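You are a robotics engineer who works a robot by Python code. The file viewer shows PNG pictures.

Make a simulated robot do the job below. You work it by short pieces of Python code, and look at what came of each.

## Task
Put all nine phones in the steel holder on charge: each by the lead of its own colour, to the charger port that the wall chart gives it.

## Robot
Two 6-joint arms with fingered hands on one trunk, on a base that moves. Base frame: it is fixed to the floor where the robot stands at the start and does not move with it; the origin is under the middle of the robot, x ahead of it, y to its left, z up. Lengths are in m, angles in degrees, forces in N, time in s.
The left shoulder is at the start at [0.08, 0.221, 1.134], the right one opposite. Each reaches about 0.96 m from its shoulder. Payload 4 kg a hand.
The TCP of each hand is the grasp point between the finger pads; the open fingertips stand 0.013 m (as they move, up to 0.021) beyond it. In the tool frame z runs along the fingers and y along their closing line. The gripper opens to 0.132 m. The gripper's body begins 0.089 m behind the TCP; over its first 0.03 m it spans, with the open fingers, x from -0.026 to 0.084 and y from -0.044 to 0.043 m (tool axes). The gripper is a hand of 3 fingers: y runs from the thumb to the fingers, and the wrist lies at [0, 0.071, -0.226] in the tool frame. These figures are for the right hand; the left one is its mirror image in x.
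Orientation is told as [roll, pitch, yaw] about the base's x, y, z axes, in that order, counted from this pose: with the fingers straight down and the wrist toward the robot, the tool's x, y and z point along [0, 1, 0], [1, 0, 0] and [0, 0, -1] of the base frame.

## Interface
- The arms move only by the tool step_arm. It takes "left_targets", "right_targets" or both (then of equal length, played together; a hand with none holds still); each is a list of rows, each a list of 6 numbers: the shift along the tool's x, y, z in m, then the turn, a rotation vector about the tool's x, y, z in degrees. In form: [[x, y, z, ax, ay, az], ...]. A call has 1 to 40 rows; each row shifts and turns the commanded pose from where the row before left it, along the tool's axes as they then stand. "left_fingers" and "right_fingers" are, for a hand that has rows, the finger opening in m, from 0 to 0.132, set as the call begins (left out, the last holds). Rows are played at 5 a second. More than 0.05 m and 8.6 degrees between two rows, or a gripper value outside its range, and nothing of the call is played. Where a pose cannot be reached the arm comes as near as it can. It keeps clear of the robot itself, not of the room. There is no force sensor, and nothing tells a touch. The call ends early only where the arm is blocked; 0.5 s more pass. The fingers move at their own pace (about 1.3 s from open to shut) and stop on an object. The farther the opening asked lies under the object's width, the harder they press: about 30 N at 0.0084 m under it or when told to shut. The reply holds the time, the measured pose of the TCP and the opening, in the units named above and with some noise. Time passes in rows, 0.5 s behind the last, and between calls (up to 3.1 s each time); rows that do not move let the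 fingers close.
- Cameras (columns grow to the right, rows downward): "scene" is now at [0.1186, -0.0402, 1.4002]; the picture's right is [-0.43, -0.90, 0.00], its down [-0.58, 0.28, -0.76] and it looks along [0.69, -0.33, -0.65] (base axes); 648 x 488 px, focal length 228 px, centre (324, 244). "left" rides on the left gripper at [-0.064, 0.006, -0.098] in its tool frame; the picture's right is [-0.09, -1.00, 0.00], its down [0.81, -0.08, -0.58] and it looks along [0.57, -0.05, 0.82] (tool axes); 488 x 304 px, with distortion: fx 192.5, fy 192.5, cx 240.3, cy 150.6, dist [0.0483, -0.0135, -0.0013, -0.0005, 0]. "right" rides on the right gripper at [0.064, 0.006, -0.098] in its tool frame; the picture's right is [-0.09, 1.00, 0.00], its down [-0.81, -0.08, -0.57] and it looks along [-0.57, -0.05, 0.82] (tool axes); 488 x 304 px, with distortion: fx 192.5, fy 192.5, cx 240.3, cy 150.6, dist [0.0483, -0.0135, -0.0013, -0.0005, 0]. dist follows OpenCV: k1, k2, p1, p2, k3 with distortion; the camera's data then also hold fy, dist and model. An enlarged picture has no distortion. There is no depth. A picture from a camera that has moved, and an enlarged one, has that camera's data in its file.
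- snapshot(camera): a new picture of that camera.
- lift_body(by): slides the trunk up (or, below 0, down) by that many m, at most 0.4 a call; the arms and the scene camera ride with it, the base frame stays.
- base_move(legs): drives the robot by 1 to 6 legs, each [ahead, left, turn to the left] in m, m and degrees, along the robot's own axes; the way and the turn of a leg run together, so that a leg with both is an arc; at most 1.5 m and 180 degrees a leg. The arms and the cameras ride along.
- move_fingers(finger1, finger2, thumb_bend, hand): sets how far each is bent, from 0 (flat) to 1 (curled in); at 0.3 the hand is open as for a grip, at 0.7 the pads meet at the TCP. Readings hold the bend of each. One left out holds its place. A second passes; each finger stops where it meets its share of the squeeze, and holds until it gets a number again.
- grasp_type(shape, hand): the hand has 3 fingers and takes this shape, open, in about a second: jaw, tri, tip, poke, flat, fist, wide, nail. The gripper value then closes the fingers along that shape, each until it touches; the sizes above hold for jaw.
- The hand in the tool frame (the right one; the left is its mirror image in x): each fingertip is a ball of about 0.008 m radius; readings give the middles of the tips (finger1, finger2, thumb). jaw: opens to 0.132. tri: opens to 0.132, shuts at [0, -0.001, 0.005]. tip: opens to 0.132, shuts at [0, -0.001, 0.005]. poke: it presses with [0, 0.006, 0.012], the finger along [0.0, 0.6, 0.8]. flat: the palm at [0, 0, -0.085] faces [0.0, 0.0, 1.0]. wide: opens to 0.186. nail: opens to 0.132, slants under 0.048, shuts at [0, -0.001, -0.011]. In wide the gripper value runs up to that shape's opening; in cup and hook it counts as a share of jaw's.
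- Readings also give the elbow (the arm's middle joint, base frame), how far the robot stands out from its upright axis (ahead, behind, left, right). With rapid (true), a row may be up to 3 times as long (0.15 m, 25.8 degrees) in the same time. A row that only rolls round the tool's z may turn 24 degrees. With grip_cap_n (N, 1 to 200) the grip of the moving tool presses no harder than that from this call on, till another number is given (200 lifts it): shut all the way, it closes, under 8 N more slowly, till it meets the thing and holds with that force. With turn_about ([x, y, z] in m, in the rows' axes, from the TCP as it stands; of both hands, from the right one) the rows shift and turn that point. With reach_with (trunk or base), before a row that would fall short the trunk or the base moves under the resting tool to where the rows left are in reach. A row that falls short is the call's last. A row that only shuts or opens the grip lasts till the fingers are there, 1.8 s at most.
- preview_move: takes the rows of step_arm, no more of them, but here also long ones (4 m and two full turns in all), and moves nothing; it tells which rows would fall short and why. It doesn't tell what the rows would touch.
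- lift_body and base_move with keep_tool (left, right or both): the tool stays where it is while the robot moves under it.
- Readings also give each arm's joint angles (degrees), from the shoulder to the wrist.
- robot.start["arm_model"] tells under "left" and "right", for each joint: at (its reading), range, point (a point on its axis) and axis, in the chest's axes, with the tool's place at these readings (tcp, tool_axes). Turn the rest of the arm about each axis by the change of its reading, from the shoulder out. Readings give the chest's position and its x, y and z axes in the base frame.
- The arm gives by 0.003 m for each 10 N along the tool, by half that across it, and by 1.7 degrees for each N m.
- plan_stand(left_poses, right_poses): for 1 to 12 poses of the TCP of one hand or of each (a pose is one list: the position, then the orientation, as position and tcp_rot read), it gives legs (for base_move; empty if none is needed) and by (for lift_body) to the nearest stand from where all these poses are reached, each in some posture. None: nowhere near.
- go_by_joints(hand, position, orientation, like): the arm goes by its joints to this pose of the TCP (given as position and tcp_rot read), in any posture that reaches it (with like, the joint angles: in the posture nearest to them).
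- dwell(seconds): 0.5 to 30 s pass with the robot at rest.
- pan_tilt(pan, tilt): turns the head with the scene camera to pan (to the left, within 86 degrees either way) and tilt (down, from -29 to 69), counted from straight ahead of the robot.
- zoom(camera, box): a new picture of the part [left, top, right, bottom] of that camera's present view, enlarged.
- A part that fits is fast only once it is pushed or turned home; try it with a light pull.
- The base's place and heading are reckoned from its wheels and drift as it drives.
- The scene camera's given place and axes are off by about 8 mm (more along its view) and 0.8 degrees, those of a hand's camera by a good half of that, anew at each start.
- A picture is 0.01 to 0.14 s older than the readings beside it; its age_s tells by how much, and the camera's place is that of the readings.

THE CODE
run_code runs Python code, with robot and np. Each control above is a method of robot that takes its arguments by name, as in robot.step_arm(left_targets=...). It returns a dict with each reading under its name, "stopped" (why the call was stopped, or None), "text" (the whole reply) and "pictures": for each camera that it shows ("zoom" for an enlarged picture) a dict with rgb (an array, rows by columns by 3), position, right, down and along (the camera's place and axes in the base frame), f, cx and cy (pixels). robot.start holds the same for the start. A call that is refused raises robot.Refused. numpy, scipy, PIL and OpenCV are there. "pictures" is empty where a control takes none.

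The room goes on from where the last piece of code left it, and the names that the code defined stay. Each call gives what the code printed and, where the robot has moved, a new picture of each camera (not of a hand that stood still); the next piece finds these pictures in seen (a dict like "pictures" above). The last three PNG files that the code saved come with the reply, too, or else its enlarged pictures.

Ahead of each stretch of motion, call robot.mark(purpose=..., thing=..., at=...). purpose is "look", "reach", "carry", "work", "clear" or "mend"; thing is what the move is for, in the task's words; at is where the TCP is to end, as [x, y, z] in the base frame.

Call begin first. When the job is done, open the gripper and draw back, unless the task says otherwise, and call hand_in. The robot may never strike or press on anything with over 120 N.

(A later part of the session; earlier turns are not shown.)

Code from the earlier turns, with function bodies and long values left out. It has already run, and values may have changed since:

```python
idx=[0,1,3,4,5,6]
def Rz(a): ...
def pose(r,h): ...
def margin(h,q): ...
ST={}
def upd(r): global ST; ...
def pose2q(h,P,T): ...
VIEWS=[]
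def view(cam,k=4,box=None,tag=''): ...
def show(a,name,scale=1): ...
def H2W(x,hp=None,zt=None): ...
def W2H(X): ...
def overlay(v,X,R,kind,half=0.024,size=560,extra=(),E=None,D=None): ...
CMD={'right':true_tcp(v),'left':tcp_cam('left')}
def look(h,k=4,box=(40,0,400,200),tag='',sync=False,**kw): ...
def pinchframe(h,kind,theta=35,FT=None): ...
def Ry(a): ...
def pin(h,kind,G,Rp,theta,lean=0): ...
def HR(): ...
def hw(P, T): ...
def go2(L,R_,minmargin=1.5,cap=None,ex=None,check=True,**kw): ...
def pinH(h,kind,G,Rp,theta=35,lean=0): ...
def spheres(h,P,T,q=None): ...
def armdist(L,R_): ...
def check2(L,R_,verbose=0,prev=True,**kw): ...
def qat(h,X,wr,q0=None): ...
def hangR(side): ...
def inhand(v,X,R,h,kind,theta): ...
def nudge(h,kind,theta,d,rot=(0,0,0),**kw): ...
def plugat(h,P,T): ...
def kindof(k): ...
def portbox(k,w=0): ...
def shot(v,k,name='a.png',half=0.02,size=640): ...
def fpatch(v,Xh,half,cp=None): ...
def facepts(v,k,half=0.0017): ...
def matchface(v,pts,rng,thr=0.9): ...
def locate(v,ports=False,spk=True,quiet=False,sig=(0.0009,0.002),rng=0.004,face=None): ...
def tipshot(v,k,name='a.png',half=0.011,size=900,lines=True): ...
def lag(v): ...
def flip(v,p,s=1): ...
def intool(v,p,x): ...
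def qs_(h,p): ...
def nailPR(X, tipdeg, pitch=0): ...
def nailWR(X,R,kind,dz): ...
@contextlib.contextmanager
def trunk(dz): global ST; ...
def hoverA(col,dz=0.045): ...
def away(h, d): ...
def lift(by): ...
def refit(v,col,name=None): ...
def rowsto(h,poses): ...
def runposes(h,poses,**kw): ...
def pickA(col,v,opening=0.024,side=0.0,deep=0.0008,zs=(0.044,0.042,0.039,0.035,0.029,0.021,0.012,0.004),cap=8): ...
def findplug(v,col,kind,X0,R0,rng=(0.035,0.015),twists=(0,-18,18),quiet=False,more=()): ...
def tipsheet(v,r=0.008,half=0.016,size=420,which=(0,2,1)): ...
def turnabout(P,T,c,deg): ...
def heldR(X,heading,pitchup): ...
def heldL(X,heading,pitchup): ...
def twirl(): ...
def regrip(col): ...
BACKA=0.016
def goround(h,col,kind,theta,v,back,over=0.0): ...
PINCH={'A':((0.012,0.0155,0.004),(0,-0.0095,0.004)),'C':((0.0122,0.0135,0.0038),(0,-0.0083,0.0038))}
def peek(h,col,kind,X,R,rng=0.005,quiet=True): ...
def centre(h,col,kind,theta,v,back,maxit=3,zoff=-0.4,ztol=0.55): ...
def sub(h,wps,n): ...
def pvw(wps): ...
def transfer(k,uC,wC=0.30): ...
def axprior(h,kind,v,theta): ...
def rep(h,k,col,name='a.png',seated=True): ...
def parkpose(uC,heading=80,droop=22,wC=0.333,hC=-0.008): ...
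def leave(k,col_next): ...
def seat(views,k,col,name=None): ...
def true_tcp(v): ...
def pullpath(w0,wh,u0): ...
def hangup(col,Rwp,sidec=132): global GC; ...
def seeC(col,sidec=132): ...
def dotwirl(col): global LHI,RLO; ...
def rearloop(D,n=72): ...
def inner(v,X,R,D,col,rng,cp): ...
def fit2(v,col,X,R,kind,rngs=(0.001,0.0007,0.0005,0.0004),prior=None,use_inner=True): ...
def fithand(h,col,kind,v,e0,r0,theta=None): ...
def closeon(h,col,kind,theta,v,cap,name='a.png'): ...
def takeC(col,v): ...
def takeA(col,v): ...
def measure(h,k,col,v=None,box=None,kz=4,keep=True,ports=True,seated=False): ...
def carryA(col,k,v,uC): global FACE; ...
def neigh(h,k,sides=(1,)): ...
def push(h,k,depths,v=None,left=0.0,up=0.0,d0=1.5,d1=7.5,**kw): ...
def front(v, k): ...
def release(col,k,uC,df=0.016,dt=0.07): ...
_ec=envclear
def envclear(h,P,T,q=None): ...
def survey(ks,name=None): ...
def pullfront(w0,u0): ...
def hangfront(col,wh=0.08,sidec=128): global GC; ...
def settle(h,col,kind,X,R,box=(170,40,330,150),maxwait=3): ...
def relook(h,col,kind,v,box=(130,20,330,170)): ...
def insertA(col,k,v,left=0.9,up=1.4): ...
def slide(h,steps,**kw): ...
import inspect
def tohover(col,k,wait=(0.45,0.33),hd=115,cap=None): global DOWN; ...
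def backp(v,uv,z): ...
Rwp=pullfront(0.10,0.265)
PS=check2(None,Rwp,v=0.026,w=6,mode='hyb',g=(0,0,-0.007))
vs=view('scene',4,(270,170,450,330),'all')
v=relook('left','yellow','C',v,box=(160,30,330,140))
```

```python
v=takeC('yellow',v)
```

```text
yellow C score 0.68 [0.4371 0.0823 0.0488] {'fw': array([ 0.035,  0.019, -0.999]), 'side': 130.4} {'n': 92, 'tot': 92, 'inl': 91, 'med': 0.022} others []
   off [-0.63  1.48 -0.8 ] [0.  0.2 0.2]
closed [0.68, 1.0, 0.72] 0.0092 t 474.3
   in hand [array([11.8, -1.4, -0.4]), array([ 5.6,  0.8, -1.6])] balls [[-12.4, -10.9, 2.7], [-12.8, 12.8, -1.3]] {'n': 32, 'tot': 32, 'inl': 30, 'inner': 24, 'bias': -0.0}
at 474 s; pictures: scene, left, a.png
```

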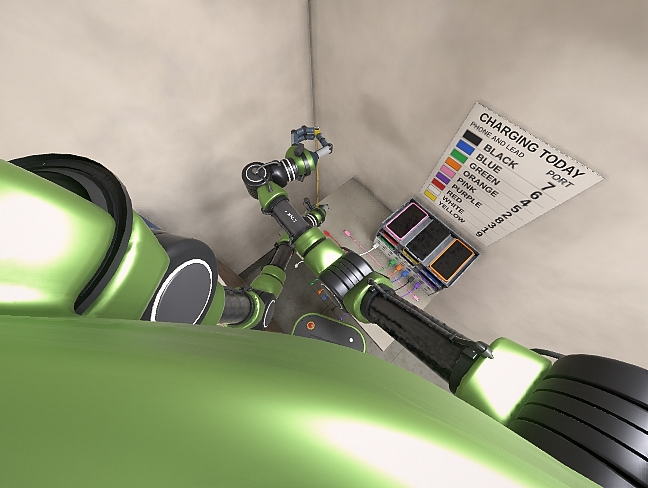

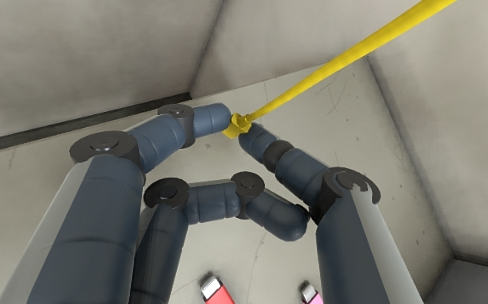

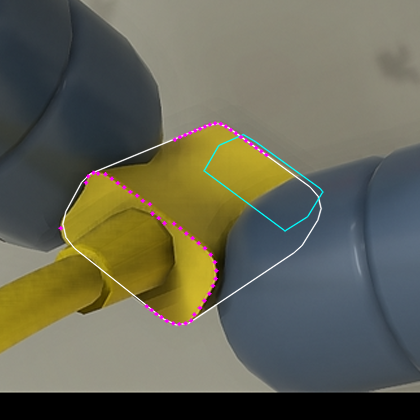

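```python
dotwirl('yellow')
GA=np.array([0.401,0.185,0.066]);v=regrip('yellow')
v=relook('right','yellow','A',v)
print([a.round(1) for a in inhand(v,*v['plug'],'right','A',35)]);show(overlay(v,*v['plug'],'A',size=300,half=0.022,E=v['E']),'a.png',1)
```

```text
left 29 rows margin 17 jump 10 {'wall': (263, 0), 'holder': (214, 0), 'table': (56, 0), 'desk': (260, 3), 'body': (91, 23)} end q [-24. -10. 120. -83. -91.  16.]
  right 29 rows margin 14 jump 10 {'wall': (244, 13), 'holder': (75, 17), 'table': (59, 28), 'desk': (333, 28), 'body': (138, 17)} end q [-45.  14.  52.  87. -28.  11.]
  arms apart mm 87 at row 28 end 87
  span [0.346 0.346 0.341]
left 29 rows; margin 17 reading-cmd [-1.1  0.6  0.4] [0.14 0.01 0.06] chest 1.5781 t 480.9
right 29 rows; margin 14 reading-cmd [-2.2  0.1 -1.6] [-0.14 -0.03  0.43] chest 1.5781 t 480.9
0.0003 0.0081
Traceback (most recent call last):
  File "code196", line 1, in <module>
    dotwirl('yellow')
    ~~~~~~~^^^^^^^^^^
  File "code143", line 17, in dotwirl
    go2(L,R_,v=0.035,w=7,mode='hyb');print(ST['left_gripper_width'],ST['right_gripper_width']);assert ST['left_gripper_width']>0.005
                                                                                                      ^^^^^^^^^^^^^^^^^^^^^^^^^^^^^^
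AssertionError
at 481 s; pictures: scene, right, left
```

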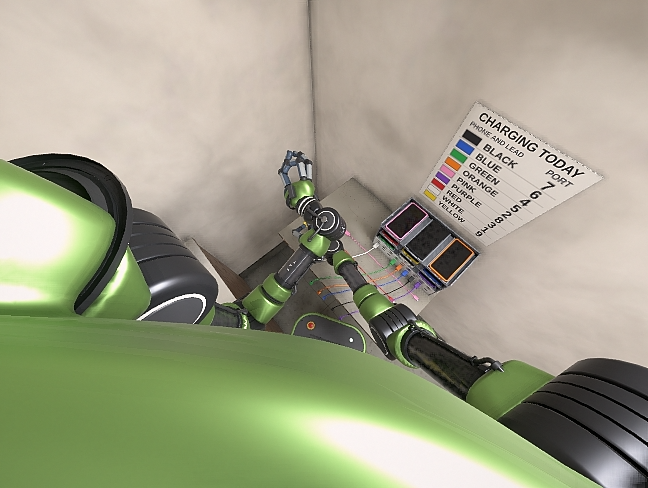

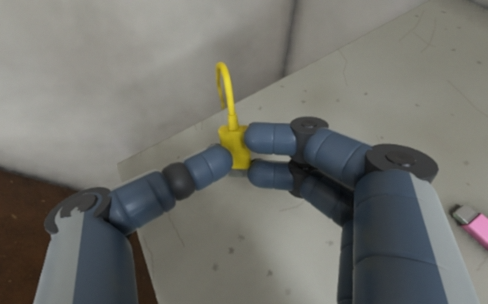

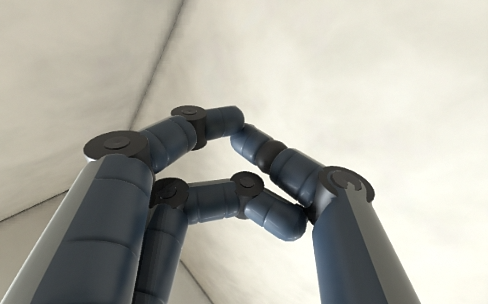

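```python
vs=view('scene',4,(250,150,450,340),'all');show(vs['rgb'],'a.png',1.2)
vr=view('right',2,(0,0,488,304),'r');show(vr['rgb'],'b.png',1)
```

```text
at 481 s; pictures: a.png, b.png
```

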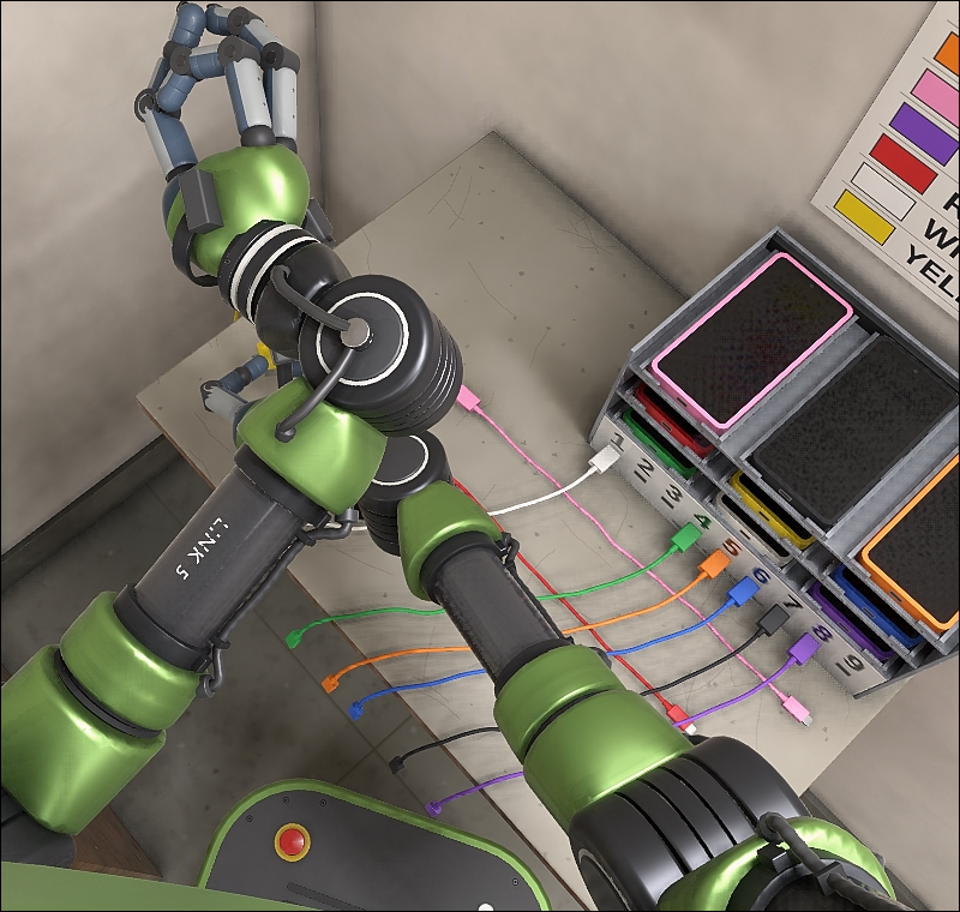

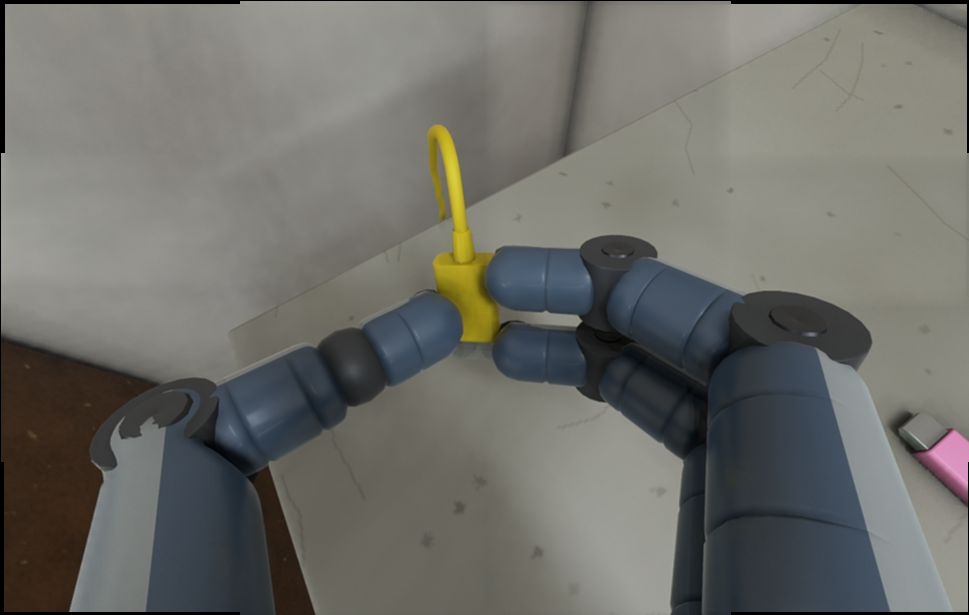

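```python
ft=np.array(ST['right_fingertips']);yo=(ft[:2,1].mean()+ft[2,1])/2
Rh=hw(*nailPR([0.43,0.08,0.452],297,88));c=W2H(Rh[0]+Rh[1]@[0,yo,-0.003]);GC=np.array([c[0]+0.004,c[1]+0.002,c[2]-0.392])
LWp=hw(*pinH('left','C',[0.44,0.235,0.11],Rz(122)@Ry(82),40))
L=[qat('left',(0.48,0.25,0.36),(-45,-98,22),[-5,0,115]),qat('left',(0.50,0.27,0.22),(20,-92,26),[15,0,100]),LWp]
R_=[qat('right',(0.30,0.13,0.15),(55,-60,15),[-30,0,90]),qat('right',(0.26,0.07,0.26),(-5,-85,5),[-30,0,110]),qat('right',(0.34,0.07,0.37),(-60,-92,-5),[-45,20,90]),Rh]
kw=dict(v=0.03,w=6,mode='hyb')
PS=check2(L,R_,verbose=3,**kw)
for r in PS['right'][::3]:
    a,Ra=plugat('right',*r);print(W2H(a).round(2),'relief dir',(HR().T@-Ra[:,0]).round(2),'fingers',(HR().T@r[1][:,2]).round(2))
```

```text
left 33 rows margin 17 jump 6 {'wall': (352, 0), 'holder': (288, 0), 'table': (110, 32), 'desk': (256, 32), 'body': (65, 32)} end q [ 32. -16.  97.  71. -65.  51.]
  right 33 rows margin 13 jump 8 {'wall': (245, 15), 'holder': (79, 10), 'table': (62, 0), 'desk': (342, 0), 'body': (149, 9)} end q [ -58.   41.   56.  -90. -102.   -7.]
  arms apart mm 96 at row 0 end 124
    0 (array([0.42, 0.19, 0.45]), array([-23., -10., 121., -82., -91.,  16.])) (array([0.38, 0.18, 0.08]), array([-44.,  12.,  55.,  85., -31.,  11.])) 96
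    3 (array([0.45, 0.22, 0.41]), array([-18., -11., 124., -68., -95.,  19.])) (array([0.32, 0.15, 0.13]), array([-32.,   2.,  76.,  66., -51.,  14.])) 111
    6 (array([0.48, 0.24, 0.37]), array([-10., -11., 127., -51., -98.,  21.])) (array([0.29, 0.12, 0.17]), array([-28.,  -1.,  89.,  47., -65.,  15.])) 113
    9 (array([0.49, 0.26, 0.33]), array([ -2., -12., 128., -34., -98.,  23.])) (array([0.28, 0.1 , 0.2 ]), array([-28.,  -1.,  98.,  31., -73.,  13.])) 120
    12 (array([0.49, 0.26, 0.29]), array([  8., -12., 128., -15., -96.,  24.])) (array([0.26, 0.08, 0.22]), array([-30.,  -1., 104.,  15., -79.,   9.])) 137
    15 (array([0.5 , 0.27, 0.25]), array([ 18., -12., 124.,   4., -94.,  25.])) (array([0.26, 0.07, 0.25]), array([-34.,  -0., 108.,  -0., -84.,   6.])) 157
    18 (array([0.5 , 0.27, 0.22]), array([ 26., -12., 119.,  21., -92.,  26.])) (array([0.27, 0.07, 0.28]), array([-40.,   1., 110., -18., -87.,   3.])) 171
    21 (array([0.5 , 0.27, 0.19]), array([ 32., -12., 113.,  35., -88.,  29.])) (array([0.29, 0.07, 0.32]), array([-46.,   6., 107., -37., -89.,  -1.])) 167
    24 (array([0.48, 0.26, 0.16]), array([ 35., -13., 107.,  48., -83.,  34.])) (array([0.33, 0.07, 0.36]), array([-52.,  13.,  99., -55., -91.,  -4.])) 146
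    27 (array([0.46, 0.25, 0.14]), array([ 35., -14., 102.,  59., -75.,  41.])) (array([0.37, 0.07, 0.4 ]), array([-56.,  22.,  86., -71., -95.,  -6.])) 124
    30 (array([0.44, 0.24, 0.12]), array([ 33., -16.,  98.,  69., -67.,  48.])) (array([0.42, 0.07, 0.44]), array([ -58.,   36.,   64.,  -86., -100.,   -7.])) 121
   ['every row is in reach']
[0.38 0.19 0.07] relief dir [ 0.44 -0.21  0.88] fingers [ 0.78 -0.39 -0.48]
[0.31 0.15 0.12] relief dir [0.46 0.05 0.89] fingers [ 0.85 -0.3  -0.43]
[0.28 0.12 0.16] relief dir [0.52 0.36 0.78] fingers [ 0.85 -0.3  -0.43]
[0.27 0.09 0.19] relief dir [0.55 0.61 0.57] fingers [ 0.83 -0.33 -0.44]
[0.26 0.07 0.22] relief dir [0.55 0.77 0.32] fingers [ 0.8  -0.39 -0.45]
[0.25 0.06 0.25] relief dir [0.53 0.85 0.03] fingers [ 0.77 -0.46 -0.44]
[0.26 0.06 0.29] relief dir [ 0.47  0.84 -0.27] fingers [ 0.75 -0.54 -0.39]
[0.29 0.06 0.33] relief dir [ 0.39  0.73 -0.56] fingers [ 0.72 -0.62 -0.31]
[0.32 0.07 0.37] relief dir [ 0.3   0.54 -0.78] fingers [ 0.67 -0.7  -0.23]
[0.36 0.07 0.41] relief dir [ 0.21  0.32 -0.93] fingers [ 0.59 -0.79 -0.14]
[0.42 0.07 0.45] relief dir [ 0.05  0.09 -0.99] fingers [ 0.49 -0.87 -0.06]
at 481 s; pictures: scene
```

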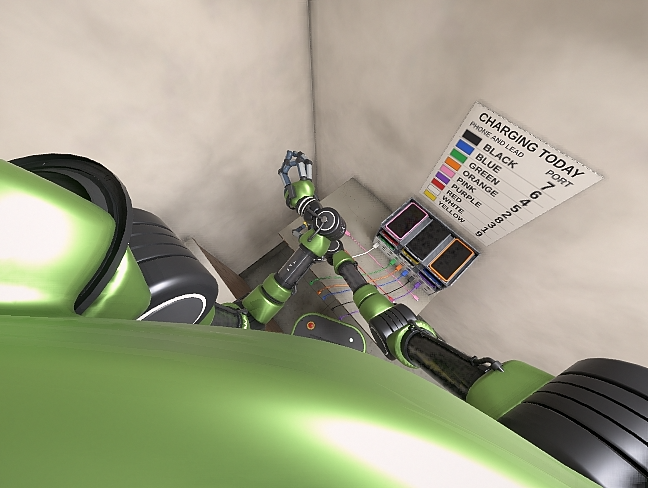

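```python
robot.mark(purpose='mend',thing='yellow lead, hung up again after its phone-end plug slipped',at=Rh[0].round(3).tolist())
go2(L,R_,**kw);print(ST['right_gripper_width']);assert ST['right_gripper_width']>0.004
upd(robot.move_fingers(finger1=0.6,finger2=1.0,thumb_bend=0.6,hand='left'));print(ST['left_bend'])
vs=view('left',3,(100,0,400,200),'l');show(vs['rgb'],'a.png',1)
```

```text
left 33 rows; margin 17 reading-cmd [1.4 2.  0.7] [ 0.19 -0.35 -0.2 ] chest 1.5774 t 488.1
right 33 rows; margin 13 reading-cmd [ 1.   0.5 -0.4] [-0.06 -0.13  0.33] chest 1.5774 t 488.1
0.008
[0.61, 1.0, 0.61]
at 493 s; pictures: scene, right, left, a.png
```

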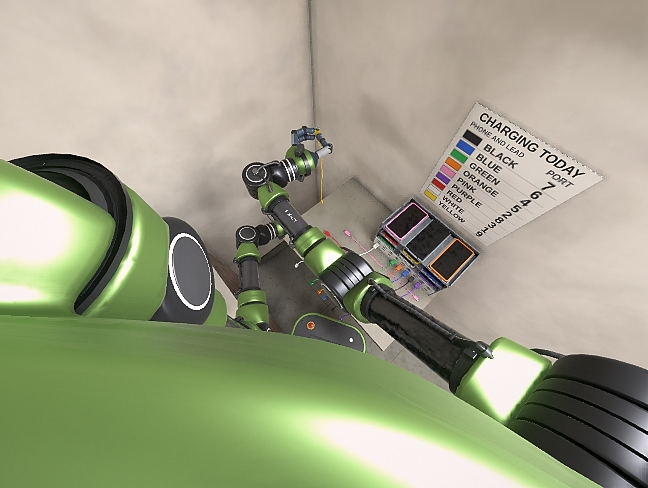

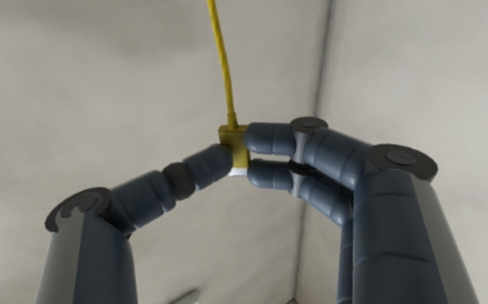

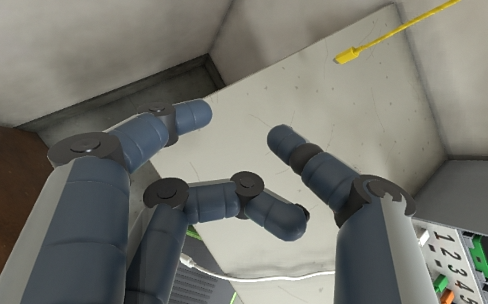

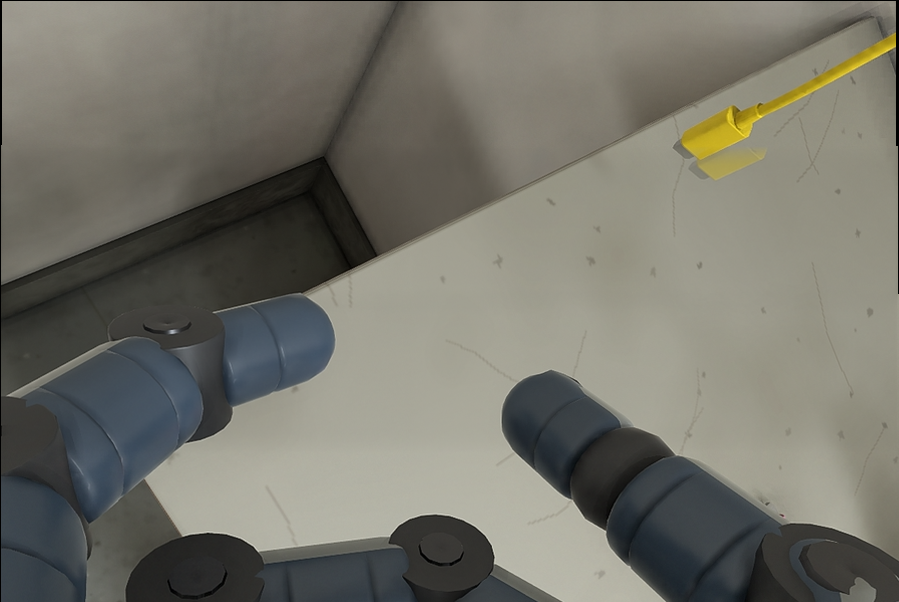

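```python
v=look('left',4,(290,10,420,110),'L far yellow C')
findplug(v,'yellow','C',H2W(GC-[0,0,0.013]),hangR(128),rng=(0.03,0.04),twists=(0,-30,30,-60,60,90));show(overlay(v,*v['plug'],'C',size=400,half=0.022,E=v['E']),'a.png',1)
print(GC)
```

```text
locate L far yellow C 9 [] 0 med 0.03 dv [ 1.1  -0.14 -0.6 ] [-0.03  0.16  0.13] sd [0.26 0.3  0.62]
   true-cmd mm [0.85 1.88 0.9 ] [-0.03 -0.33 -0.25]
   yellow C score 0.69 [0.443  0.0583 0.0508] {'fw': array([ 0.033, -0.04 , -0.999]), 'side': 126.6} {'n': 151, 'tot': 151, 'inl': 151, 'med': 0.01} others [(0.99, 126.6), (0.99, 126.6), (0.99, 126.6), (0.76, 18.9), (0.65, -138.1)]
[0.4359 0.0785 0.0599]
at 493 s; pictures: a.png
```

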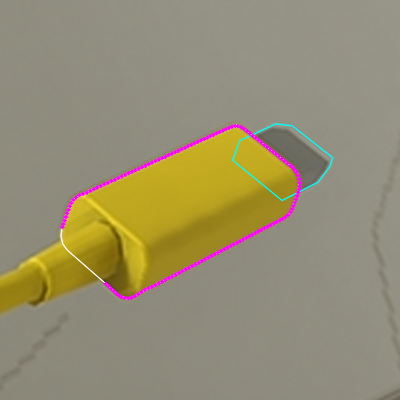

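```python
GC=np.array([0.438,0.078,0.061]);Lpre=hw(*pinH('left','C',GC+Rz(128)[:,0]*0.036,Rz(128)@Ry(90),40))
robot.mark(purpose='reach',thing='yellow lead, phone-end plug',at=H2W(GC).round(3).tolist())
go2([Lpre],None,v=0.03,w=6,mode='hyb',cap=24)
v=seeC('yellow',128);v=relook('left','yellow','C',v,box=(160,30,330,140));v=relook('left','yellow','C',v,box=(160,30,330,140))
print(ST['right_gripper_width'])
B,g=pinchframe('left','C',40);print(PINCH,B.T@[0,1,0])
```

```text
left 7 rows; margin 49 reading-cmd [0.3 3.9 0.5] [ 0.36 -0.14  0.1 ] chest 1.5798 t 494.6
locate L pre yellow C 13 [] 0 med 0.06 dv [ 0.74  0.83 -0.01] [-0.05  0.22  0.13] sd [0.19 0.18 0.19]
   true-cmd mm [0.55 3.01 0.66] [ 0.13 -0.08 -0.04]
   yellow C score 0.74 [0.4406 0.0564 0.0502] {'fw': array([ 0.02 , -0.038, -0.999]), 'side': 126.3} {'n': 126, 'tot': 126, 'inl': 126, 'med': 0.008} others [(0.99, 126.3), (0.99, 126.3)]
[array([ 11.4,  13.3, -56.9]), array([1.7, 2.5, 0.6])]
   yellow C score 0.78 [0.4406 0.0563 0.0502] {'fw': array([ 0.021, -0.036, -0.999]), 'side': 126.4} {'n': 125, 'tot': 125, 'inl': 125, 'med': 0.008} others []
   yellow C score 0.77 [0.4406 0.0563 0.0501] {'fw': array([ 0.021, -0.036, -0.999]), 'side': 126.4} {'n': 125, 'tot': 125, 'inl': 125, 'med': 0.008} others []
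0.0081
{'A': ((0.012, 0.0155, 0.004), (0, -0.0095, 0.004)), 'C': ((0.0122, 0.0135, 0.0038), (0, -0.0083, 0.0038))} [ 0.3741 -0.8726  0.3139]
at 495 s; pictures: scene, left, a.png
```

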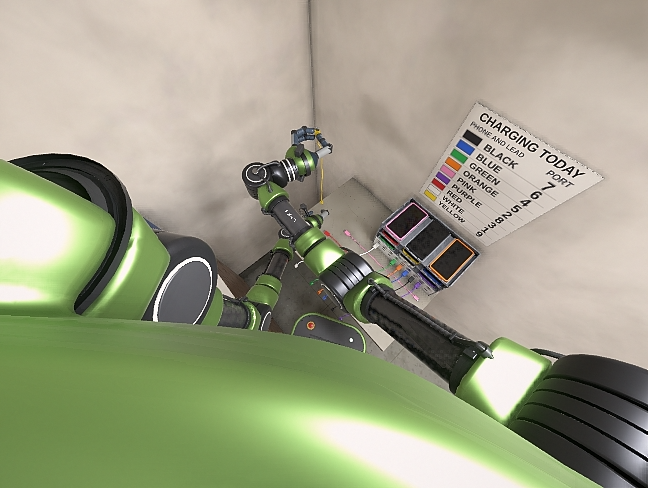

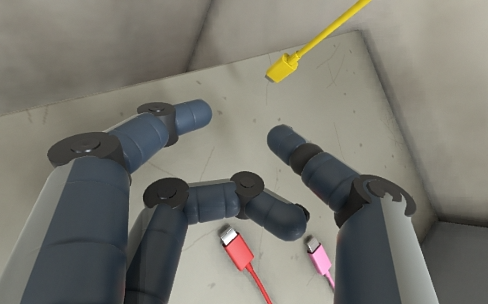

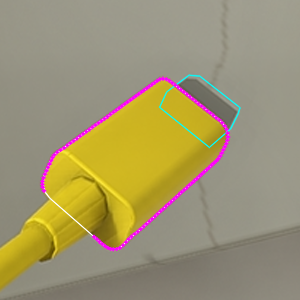

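```python
def centre2(h,col,kind,theta,v,back,maxit=2,ztol=0.55,z0=0.0):
    B,g=pinchframe(h,kind,theta);d=B.T@[0,1,0];s=d[2]/d[1]
    for it in range(maxit+1):
        X,R=v['plug'];e,r=inhand(v,X,R,h,kind,theta);e=e-[back*1000,0,z0];ez=e[2]-s*e[1];print('   off',e.round(2),'z to line',round(ez,2),r.round(1))
        if (abs(e[0])<2.0 and abs(e[1])<2.2 and abs(ez)<ztol and abs(r[0])<3.5) or it==maxit: return v
        m=np.where(np.abs(e)>(1.2,1.2,0),e,0);m[2]=0.9*ez+s*m[1]
        nudge(h,kind,theta,m,np.where(np.abs(r)>2,r,0),quiet=True)
        v=peek(h,col,kind,X,R)
def takeC(col,v,back=0.012,cap=None):
    v=goround('left',col,'C',40,v,back,-0.0001)
    v=centre2('left',col,'C',40,v,back)
    v=closeon('left',col,'C',40,v,cap=cap)
    assert 0.005<ST['left_gripper_width']<0.0125 and np.abs(v['balls'][:,2]).max()<2.2,'poor pinch'
    return v
v=takeC('yellow',v)
```

```text
yellow C score 0.66 [0.4394 0.0567 0.0491] {'fw': array([ 0.016, -0.044, -0.999]), 'side': 123.7} {'n': 91, 'tot': 91, 'inl': 90, 'med': 0.024} others []
   off [-0.43  1.31  0.48] z to line 0.95 [2.8 0.3 0.3]
   off [-0.49  0.23  1.32] z to line 1.41 [-0.3  0.1  0.2]
   off [-0.71  0.31  1.09] z to line 1.2 [-0.5  0.3  0.3]
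closed [0.66, 1.0, 0.72] 0.0084 t 498.5
   in hand [array([12.1, -3.2,  2.9]), array([ 7. , -0.5,  0.6])] balls [[-11.1, -10.9, -0.8], [-11.4, 12.8, -3.0]] {'n': 49, 'tot': 49, 'inl': 40, 'inner': 23, 'bias': 0.04}
Traceback (most recent call last):
  File "code202", line 15, in <module>
    v=takeC('yellow',v)
  File "code202", line 13, in takeC
    assert 0.005<ST['left_gripper_width']<0.0125 and np.abs(v['balls'][:,2]).max()<2.2,'poor pinch'
           ^^^^^^^^^^^^^^^^^^^^^^^^^^^^^^^^^^^^^^^^^^^^^^^^^^^^^^^^^^^^^^^^^^^^^^^^^^^
AssertionError: poor pinch
at 499 s; pictures: scene, left, a.png
```

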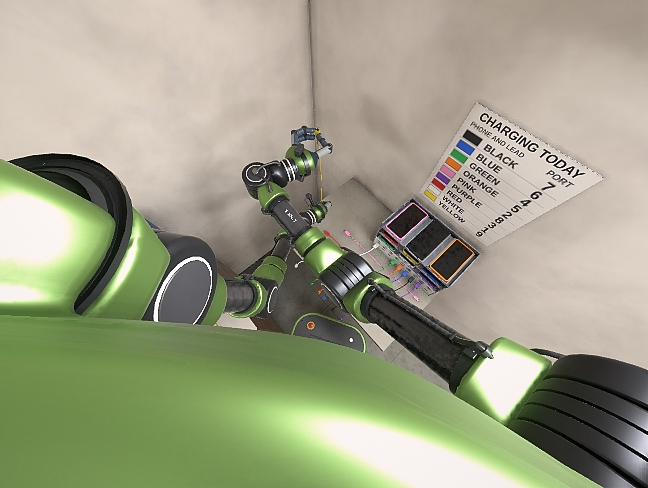

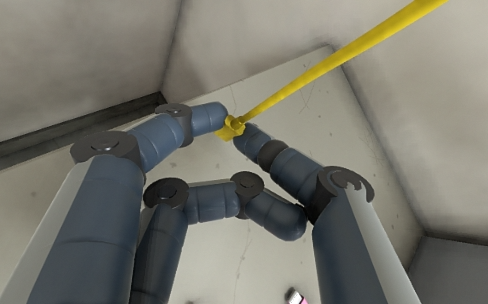

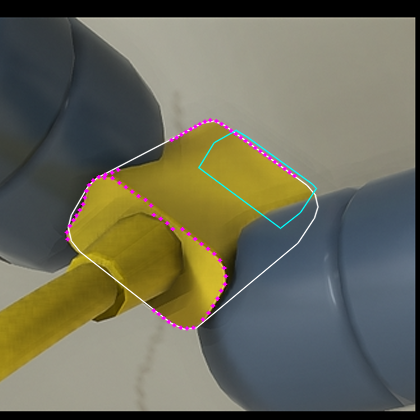

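```python
vo=VIEWS[-1]
v2=view('left',6,[200,104,281,155],'again');locate(v2,quiet=False)
B,g=pinchframe('left','C',40)
for a in VIEWS[-6:]:
    if a['cam']!='left': continue
    P,T=true_tcp(a);F=CMD['left'][1]@B
    st=a['st'];Pr,Tr=pose(st,'left')
    print(a['tag'],st['t'],'true-cmd',((P+T@g-CMD['left'][0]-CMD['left'][1]@g)@F*1000).round(2),'reading-cmd',((Pr-CMD['left'][0])@F*1000).round(2),'sd',a['sd'].round(2),len(a['spid']))
b=fithand('left','yellow','C',v2,*vo['pre'],40);show(overlay(v2,*v2['plug'],'C',size=420,half=0.016,E=v2['E']),'a.png',1)
```

```text
locate again 0 [] 0 med None dv [0. 0. 0.] [0. 0. 0.] sd [0.9 0.9 0.9]
left pre yellow C 494.6 true-cmd [ -2.   -10.09  55.49] reading-cmd [ -2.05 -10.05  56.16] sd [0.39 0.37 0.41] 4
left round yellow C 496.3 true-cmd [ 1.42 -1.92 -1.04] reading-cmd [ 0.65 -1.63 -0.88] sd [0.9 0.9 0.9] 0
left round yellow C 496.9 true-cmd [ 0.82  1.48 -2.67] reading-cmd [ 1.    0.4  -1.94] sd [0.37 0.36 0.9 ] 1
left round yellow C 497.3 true-cmd [ 0.58  1.61 -2.43] reading-cmd [ 0.79  0.49 -1.68] sd [0.37 0.36 0.9 ] 1
left pinch yellow C 498.5 true-cmd [ 2.06 -0.4  -1.38] reading-cmd [ 1.15 -1.41 -0.85] sd [0.9 0.9 0.9] 0
again 498.5 true-cmd [ 2.06 -0.4  -1.38] reading-cmd [ 1.15 -1.41 -0.85] sd [0.9 0.9 0.9] 0
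   in hand [array([12.1, -3.2,  2.9]), array([ 7.1, -0.5,  0.6])] balls [[-11.1, -10.9, -0.8], [-11.4, 12.8, -3.0]] {'n': 49, 'tot': 49, 'inl': 40, 'inner': 23, 'bias': 0.03}
at 499 s; pictures: a.png
```

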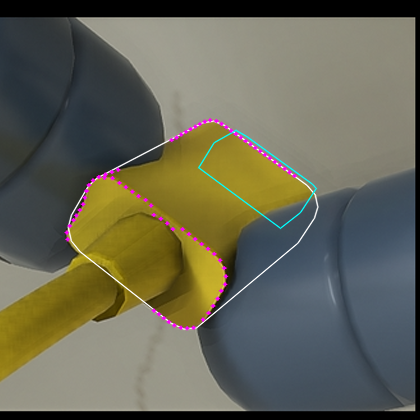

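```python
robot.mark(purpose='mend',thing='yellow lead, phone-end plug pinched anew',at=CMD['left'][0].round(3).tolist())
X,R=v2['plug']
upd(robot.move_fingers(finger1=0.61,thumb_bend=0.61,hand='left'))
def offs(h,col,kind,theta,X,R,back):
    v=peek(h,col,kind,X,R);B,g=pinchframe(h,kind,theta);d=B.T@[0,1,0];s=d[2]/d[1]
    e,r=inhand(v,*v['plug'],h,kind,theta);e=e-[back*1000,0,0];v['e'],v['r'],v['ez'],v['s']=e,r,e[2]-s*e[1],s
    print('   t',ST['t'],'off',e.round(2),'z to line',round(v['ez'],2),r.round(1));return v
v=offs('left','yellow','C',40,X,R,0.012)
for i in range(2):
    upd(robot.dwell(seconds=0.5));v=offs('left','yellow','C',40,*v['plug'],0.012)
print(ST['left_bend'],ST['left_fingertips'],ST['right_gripper_width']);show(overlay(v,*v['plug'],'C',size=420,half=0.025,E=v['E']),'a.png',1)
```

```text
t 499.5 off [-0.79  0.49  1.52] z to line 1.69 [2.  0.1 1.1]
   t 500.2 off [-0.61  0.94  1.49] z to line 1.83 [-1.1  0.1  0.4]
   t 500.7 off [-0.72  1.39  1.63] z to line 2.13 [-0.   0.1  0.3]
[0.61, 1.0, 0.61] [[-0.0118, 0.023, 0.0054], [0.0124, -0.0207, -0.0423], [0.0, -0.0246, 0.0043]] 0.0078
at 501 s; pictures: scene, left, a.png
```

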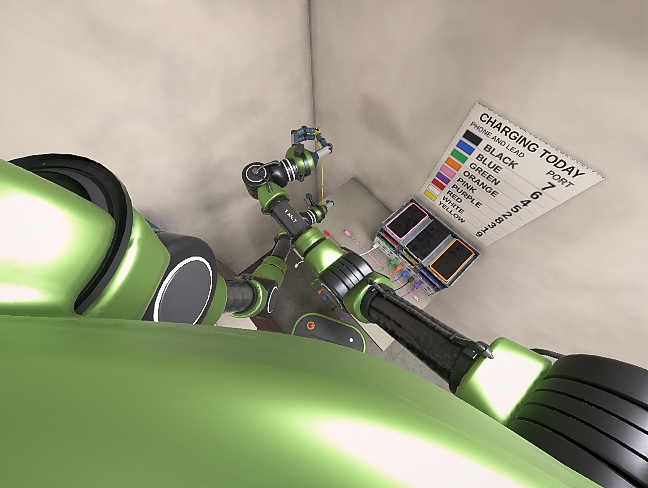

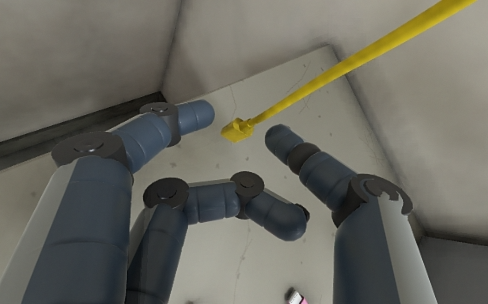

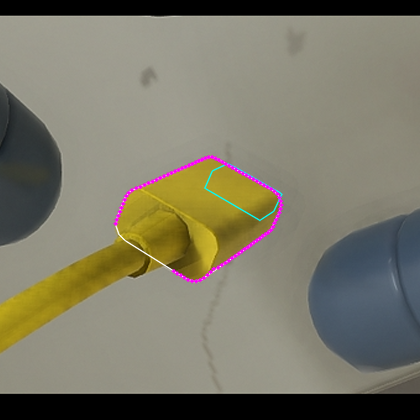

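```python
m=np.array([0,1.2,0.]);m[2]=v['ez']+v['s']*m[1];print(m)
nudge('left','C',40,m,quiet=True)
v=offs('left','yellow','C',40,*v['plug'],0.012)
for i in range(2):
    upd(robot.dwell(seconds=0.5));v=offs('left','yellow','C',40,*v['plug'],0.012)
show(overlay(v,*v['plug'],'C',size=300,half=0.025,E=v['E']),'a.png',1)
```

```text
[0.     1.2    1.6998]
   t 501.5 off [-0.98 -0.81  0.01] z to line -0.28 [0.  0.1 0.4]
   t 502.0 off [-1.03 -0.75 -0.19] z to line -0.46 [ 0.1 -0.1  0.4]
   t 502.5 off [-1.12 -0.7  -0.18] z to line -0.43 [ 0.  -0.1  0.5]
at 503 s; pictures: scene, a.png
```

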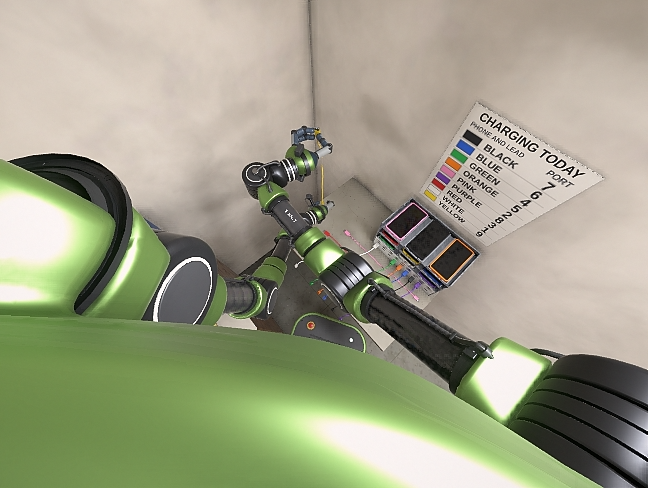

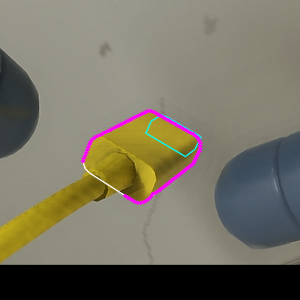

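```python
nudge('left','C',40,[-0.5,-0.3,-0.3],(4,0,0),quiet=True)
v=offs('left','yellow','C',40,*v['plug'],0.012)
if abs(v['ez'])<0.6:
    v=closeon('left','yellow','C',40,v,cap=None)
else: show(overlay(v,*v['plug'],'C',size=300,half=0.025,E=v['E']),'a.png',1)
```

```text
t 503.3 off [0.34 0.26 0.32] z to line 0.41 [-3.9 -0.2  0.7]
closed [0.67, 1.0, 0.73] 0.0084 t 504.5
   in hand [array([12.8, -3.1,  2.7]), array([ 5.6, -0.3,  2.6])] balls [[-12.5, -10.6, -1.4], [-12.2, 13.4, -1.6]] {'n': 45, 'tot': 45, 'inl': 33, 'inner': 14, 'bias': -0.01}
at 505 s; pictures: scene, left, a.png
```

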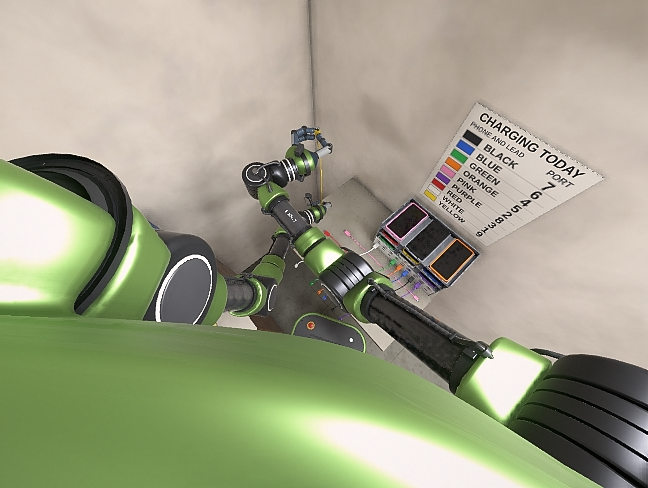

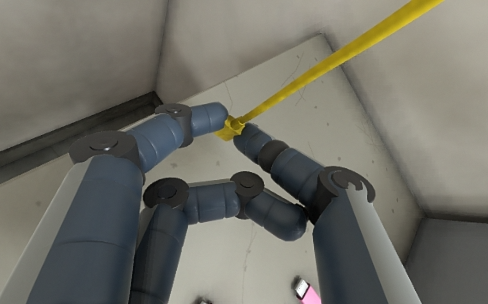

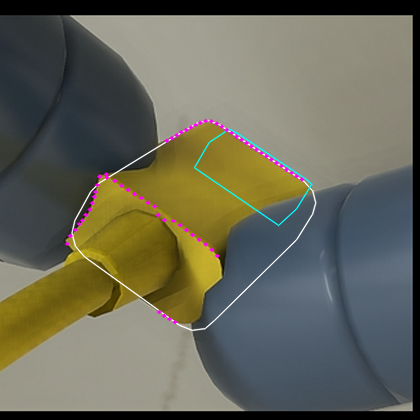

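```python
v0=v
upd(robot.dwell(seconds=2.0))
v1=view('left',6,[200,104,281,155],'again');locate(v1,quiet=True)
b=fithand('left','yellow','C',v1,*v0['pre'],40);print(ST['left_bend'],ST['left_gripper_width'],ST['right_gripper_width'],v0['st']['left_fingertips'],ST['left_fingertips'])
show(np.hstack([a['rgb'] for a in(v0,v1)]),'a.png',1.3)
```

```text
in hand [array([12.8, -3.1,  2.6]), array([ 5.5, -0.3,  2.6])] balls [[-12.5, -10.6, -1.4], [-12.2, 13.4, -1.5]] {'n': 45, 'tot': 45, 'inl': 33, 'inner': 14, 'bias': 0.01}
[0.67, 1.0, 0.72] 0.0084 0.0075 [[-0.0123, 0.0152, 0.0042], [0.0124, -0.0207, -0.0423], [0.0, -0.0053, 0.002]] [[-0.0123, 0.0152, 0.0042], [0.0124, -0.0207, -0.0423], [0.0, -0.0053, 0.002]]
at 507 s; pictures: scene, a.png
```

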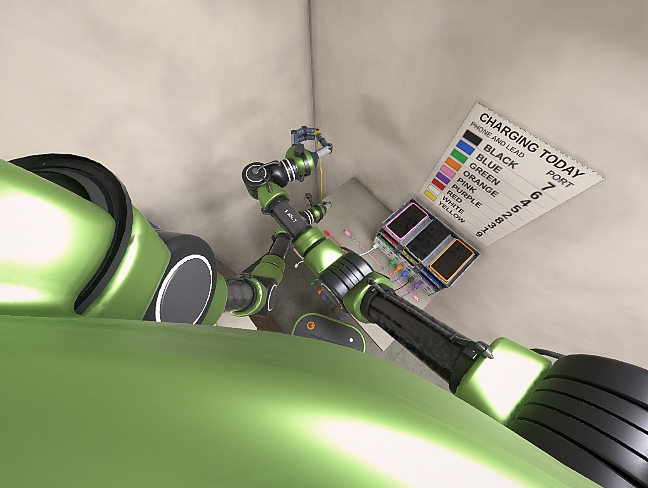

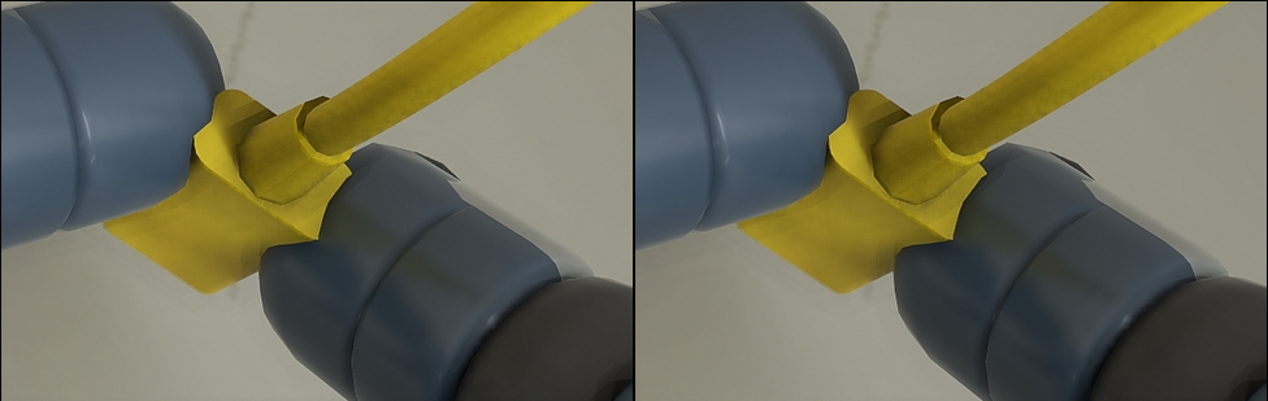

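```python
dotwirl('yellow')
v1=view('left',6,[200,104,281,155],'again');show(v1['rgb'],'b.png',1)
```

```text
left 28 rows margin 17 jump 9 {'wall': (249, 0), 'holder': (224, 0), 'table': (56, 0), 'desk': (267, 2), 'body': (87, 25)} end q [-23. -12. 121. -83. -88.  12.]
  right 28 rows margin 14 jump 10 {'wall': (244, 13), 'holder': (74, 17), 'table': (59, 27), 'desk': (333, 27), 'body': (139, 16)} end q [-45.  14.  51.  88. -28.  10.]
  arms apart mm 83 at row 0 end 90
  span [0.344 0.344 0.341]
left 28 rows; margin 17 reading-cmd [-1.3  0.2 -2.3] [-0.35 -0.12  0.1 ] chest 1.5789 t 513.3
right 28 rows; margin 14 reading-cmd [ 0.5 -0.9  0.7] [ 0.06  0.08 -0.17] chest 1.5789 t 513.3
0.0079 0.0
at 515 s; pictures: scene, right, left, b.png
```

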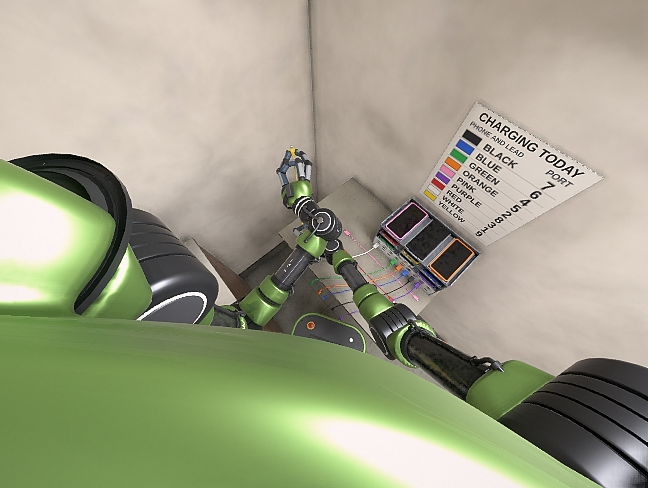

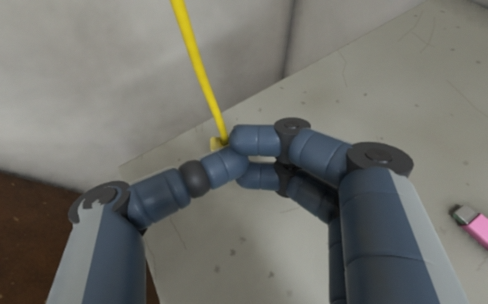

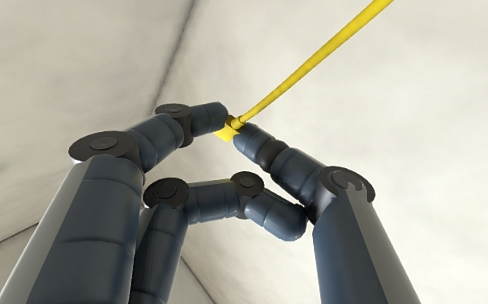

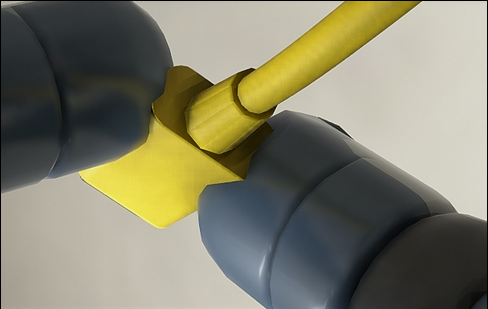

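```python
GA=np.array([0.403,0.186,0.066]);v=regrip('yellow')
v=relook('right','yellow','A',v)
print([a.round(1) for a in inhand(v,*v['plug'],'right','A',35)]);show(overlay(v,*v['plug'],'A',size=300,half=0.022,E=v['E']),'a.png',1)
```

```text
[0.63, 0.93, 0.6] 520.1 [-49.  10.  54. 125. -23.  -1.]
locate R pre yellow A 5 [] 0 med 0.04 dv [-0.23 -0.51  0.19] [ 0.02  0.01 -0.09] sd [0.41 0.38 0.41]
   true-cmd mm [ 1.49 -1.72  2.99] [ 0.06 -0.02  0.08]
   yellow A score 0.52 [0.4106 0.1902 0.0544] {'fw': array([ 0.399,  0.015, -0.917]), 'side': 149.3} {'n': 118, 'tot': 118, 'inl': 118, 'med': 0.017} others [(0.98, 149.3), (0.98, 149.3)]
   yellow A score 0.66 [0.4103 0.1903 0.0547] {'fw': array([ 0.399,  0.016, -0.917]), 'side': 149.3} {'n': 118, 'tot': 118, 'inl': 117, 'med': 0.013} others []
[array([ 14.5,  -7.7, -38.5]), array([  0.5,  20.3, -11.8])]
at 520 s; pictures: scene, right, a.png
```

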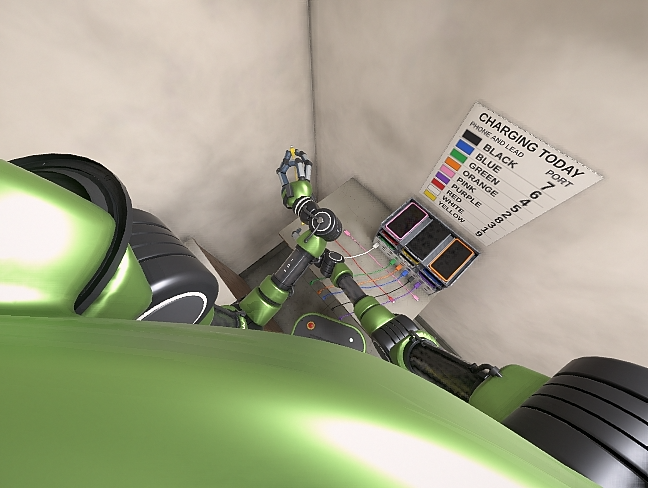

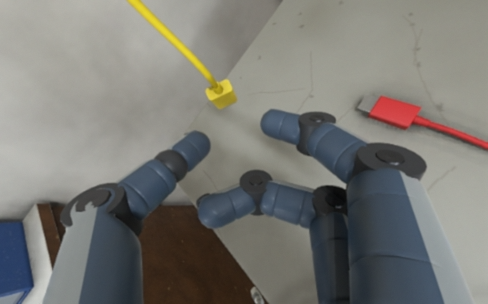

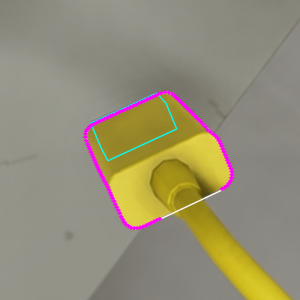

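```python
X,R=v['plug'];CMD['right']=true_tcp(v)
p=pin('right','A',X-R[:,0]*BACKA,R,35);print(BACKA)
check2(None,[p],v=0.012,w=5,prev=True)
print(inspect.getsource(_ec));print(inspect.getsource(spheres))
```

```text
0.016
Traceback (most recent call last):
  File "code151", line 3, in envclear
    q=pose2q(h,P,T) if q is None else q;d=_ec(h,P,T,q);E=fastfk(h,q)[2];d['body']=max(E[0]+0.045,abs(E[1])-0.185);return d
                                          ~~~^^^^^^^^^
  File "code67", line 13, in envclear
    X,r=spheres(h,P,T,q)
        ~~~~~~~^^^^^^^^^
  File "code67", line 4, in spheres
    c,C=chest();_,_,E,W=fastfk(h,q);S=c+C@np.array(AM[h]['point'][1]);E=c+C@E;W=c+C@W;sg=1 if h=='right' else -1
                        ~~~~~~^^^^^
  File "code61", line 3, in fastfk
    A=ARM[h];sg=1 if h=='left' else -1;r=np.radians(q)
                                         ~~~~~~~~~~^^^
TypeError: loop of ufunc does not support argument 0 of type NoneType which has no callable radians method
at 520 s; pictures: none, as the robot has not moved
```

```python
for d in[(0,0,0),(0,0,0.03),(-0.03,0,0),(-0.03,0,0.03),(-0.05,0,0.02),(-0.06,0,0.04)]:
    o=[]
    for th in(35,28,21,15):
        p=pin('right','A',X-R[:,0]*BACKA+HR()@np.array(d),R,th);q=pose2q('right',*p)
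        o.append(None if q is None else (round(margin('right',q)),round(envclear('right',*p)['table']*1000)))
    print(d,o)
p=pin('right','A',X-R[:,0]*BACKA,R,35);print(HR().T@p[1][:,2],HR().T@CMD['right'][1][:,2])
```

```text
(0, 0, 0) [None, None, None, None]
(0, 0, 0.03) [None, None, None, None]
(-0.03, 0, 0) [None, None, None, None]
(-0.03, 0, 0.03) [(4, 54), None, None, None]
(-0.05, 0, 0.02) [(5, 44), None, None, None]
(-0.06, 0, 0.04) [(12, 64), (3, 38), None, None]
[ 0.8906 -0.3837 -0.2441] [ 0.7237 -0.3832 -0.5739]
at 520 s; pictures: none, as the robot has not moved
```

```python
dd=np.array([-0.06,0,0.035]);Xn=X+HR()@dd
Lw=[away('left',dd)];Rw=[pin('right','A',Xn-R[:,0]*BACKA+R[:,2]*0.036,R,35)]
check2(Lw,Rw,v=0.012,w=4,prev=True)
pf=pin('right','A',Xn-R[:,0]*BACKA,R,35);print(margin('right',pose2q('right',*pf)),pose2q('right',*pf)[idx].round(0),armdist(Lw[0],pf),envclear('right',*pf))
```

```text
left 8 rows margin 16 jump 2 {'wall': (351, 0), 'holder': (293, 4), 'table': (347, 0), 'desk': (278, 5), 'body': (89, 0)} end q [-34. -10. 126. -88. -99.   7.]
  right 8 rows margin 9 jump 7 {'wall': (370, 0), 'holder': (192, 7), 'table': (48, 7), 'desk': (280, 7), 'body': (169, 5)} end q [-47.   5.  46. 155. -54. -32.]
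  arms apart mm 113 at row 0 end 166
   ['every row is in reach']
11.665532526998618 [-45.   9.  43. 152. -53. -29.] 0.14332173241507273 {'wall': np.float64(0.35846703958901127), 'holder': np.float64(0.18182371451988635), 'table': np.float64(0.05924076840394856), 'desk': np.float64(0.2999835514670792), 'body': np.float64(0.18928918842722847)}
at 520 s; pictures: scene
```

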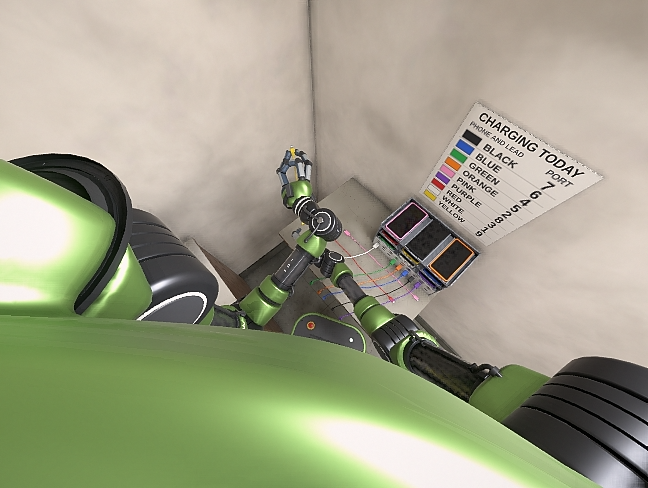

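```python
robot.mark(purpose='reach',thing='yellow lead, charger-end plug',at=pf[0].round(3).tolist())
go2(Lw,Rw,v=0.011,w=4)
upd(robot.dwell(seconds=1.0))
v=look('right',4,(100,0,380,200),'R pre yellow A');findplug(v,'yellow','A',Xn,R,twists=(0,))
print([a.round(1) for a in inhand(v,*v['plug'],'right','A',35)],ST['left_gripper_width'],ST['right_bend']);show(overlay(v,*v['plug'],'A',size=300,half=0.022,E=v['E']),'a.png',1)
```

```text
left 9 rows; margin 16 reading-cmd [ 0.2  0.3 -0.3] [-0.28 -0.06  0.05] chest 1.5782 t 522.4
right 9 rows; margin 9 reading-cmd [ 1.2  0.4 -2.3] [-0.31  0.19 -0.19] chest 1.5782 t 522.4
locate R pre yellow A 11 [] 0 med 0.03 dv [-1.45  0.12  0.98] [0.2  0.36 0.06] sd [0.31 0.37 0.24]
   true-cmd mm [ 1.41 -1.17 -1.02] [-0.44  0.42 -0.36]
   yellow A score 0.74 [0.3599 0.1867 0.0909] {'fw': array([ 0.419, -0.007, -0.908]), 'side': 148.8} {'n': 136, 'tot': 150, 'inl': 134, 'med': 0.021} others []
[array([ 17.2,  -2. , -44.6]), array([-0. ,  1.7, -0.1])] 0.0079 [0.6, 1.0, 0.6]
at 526 s; pictures: scene, right, left, a.png
```

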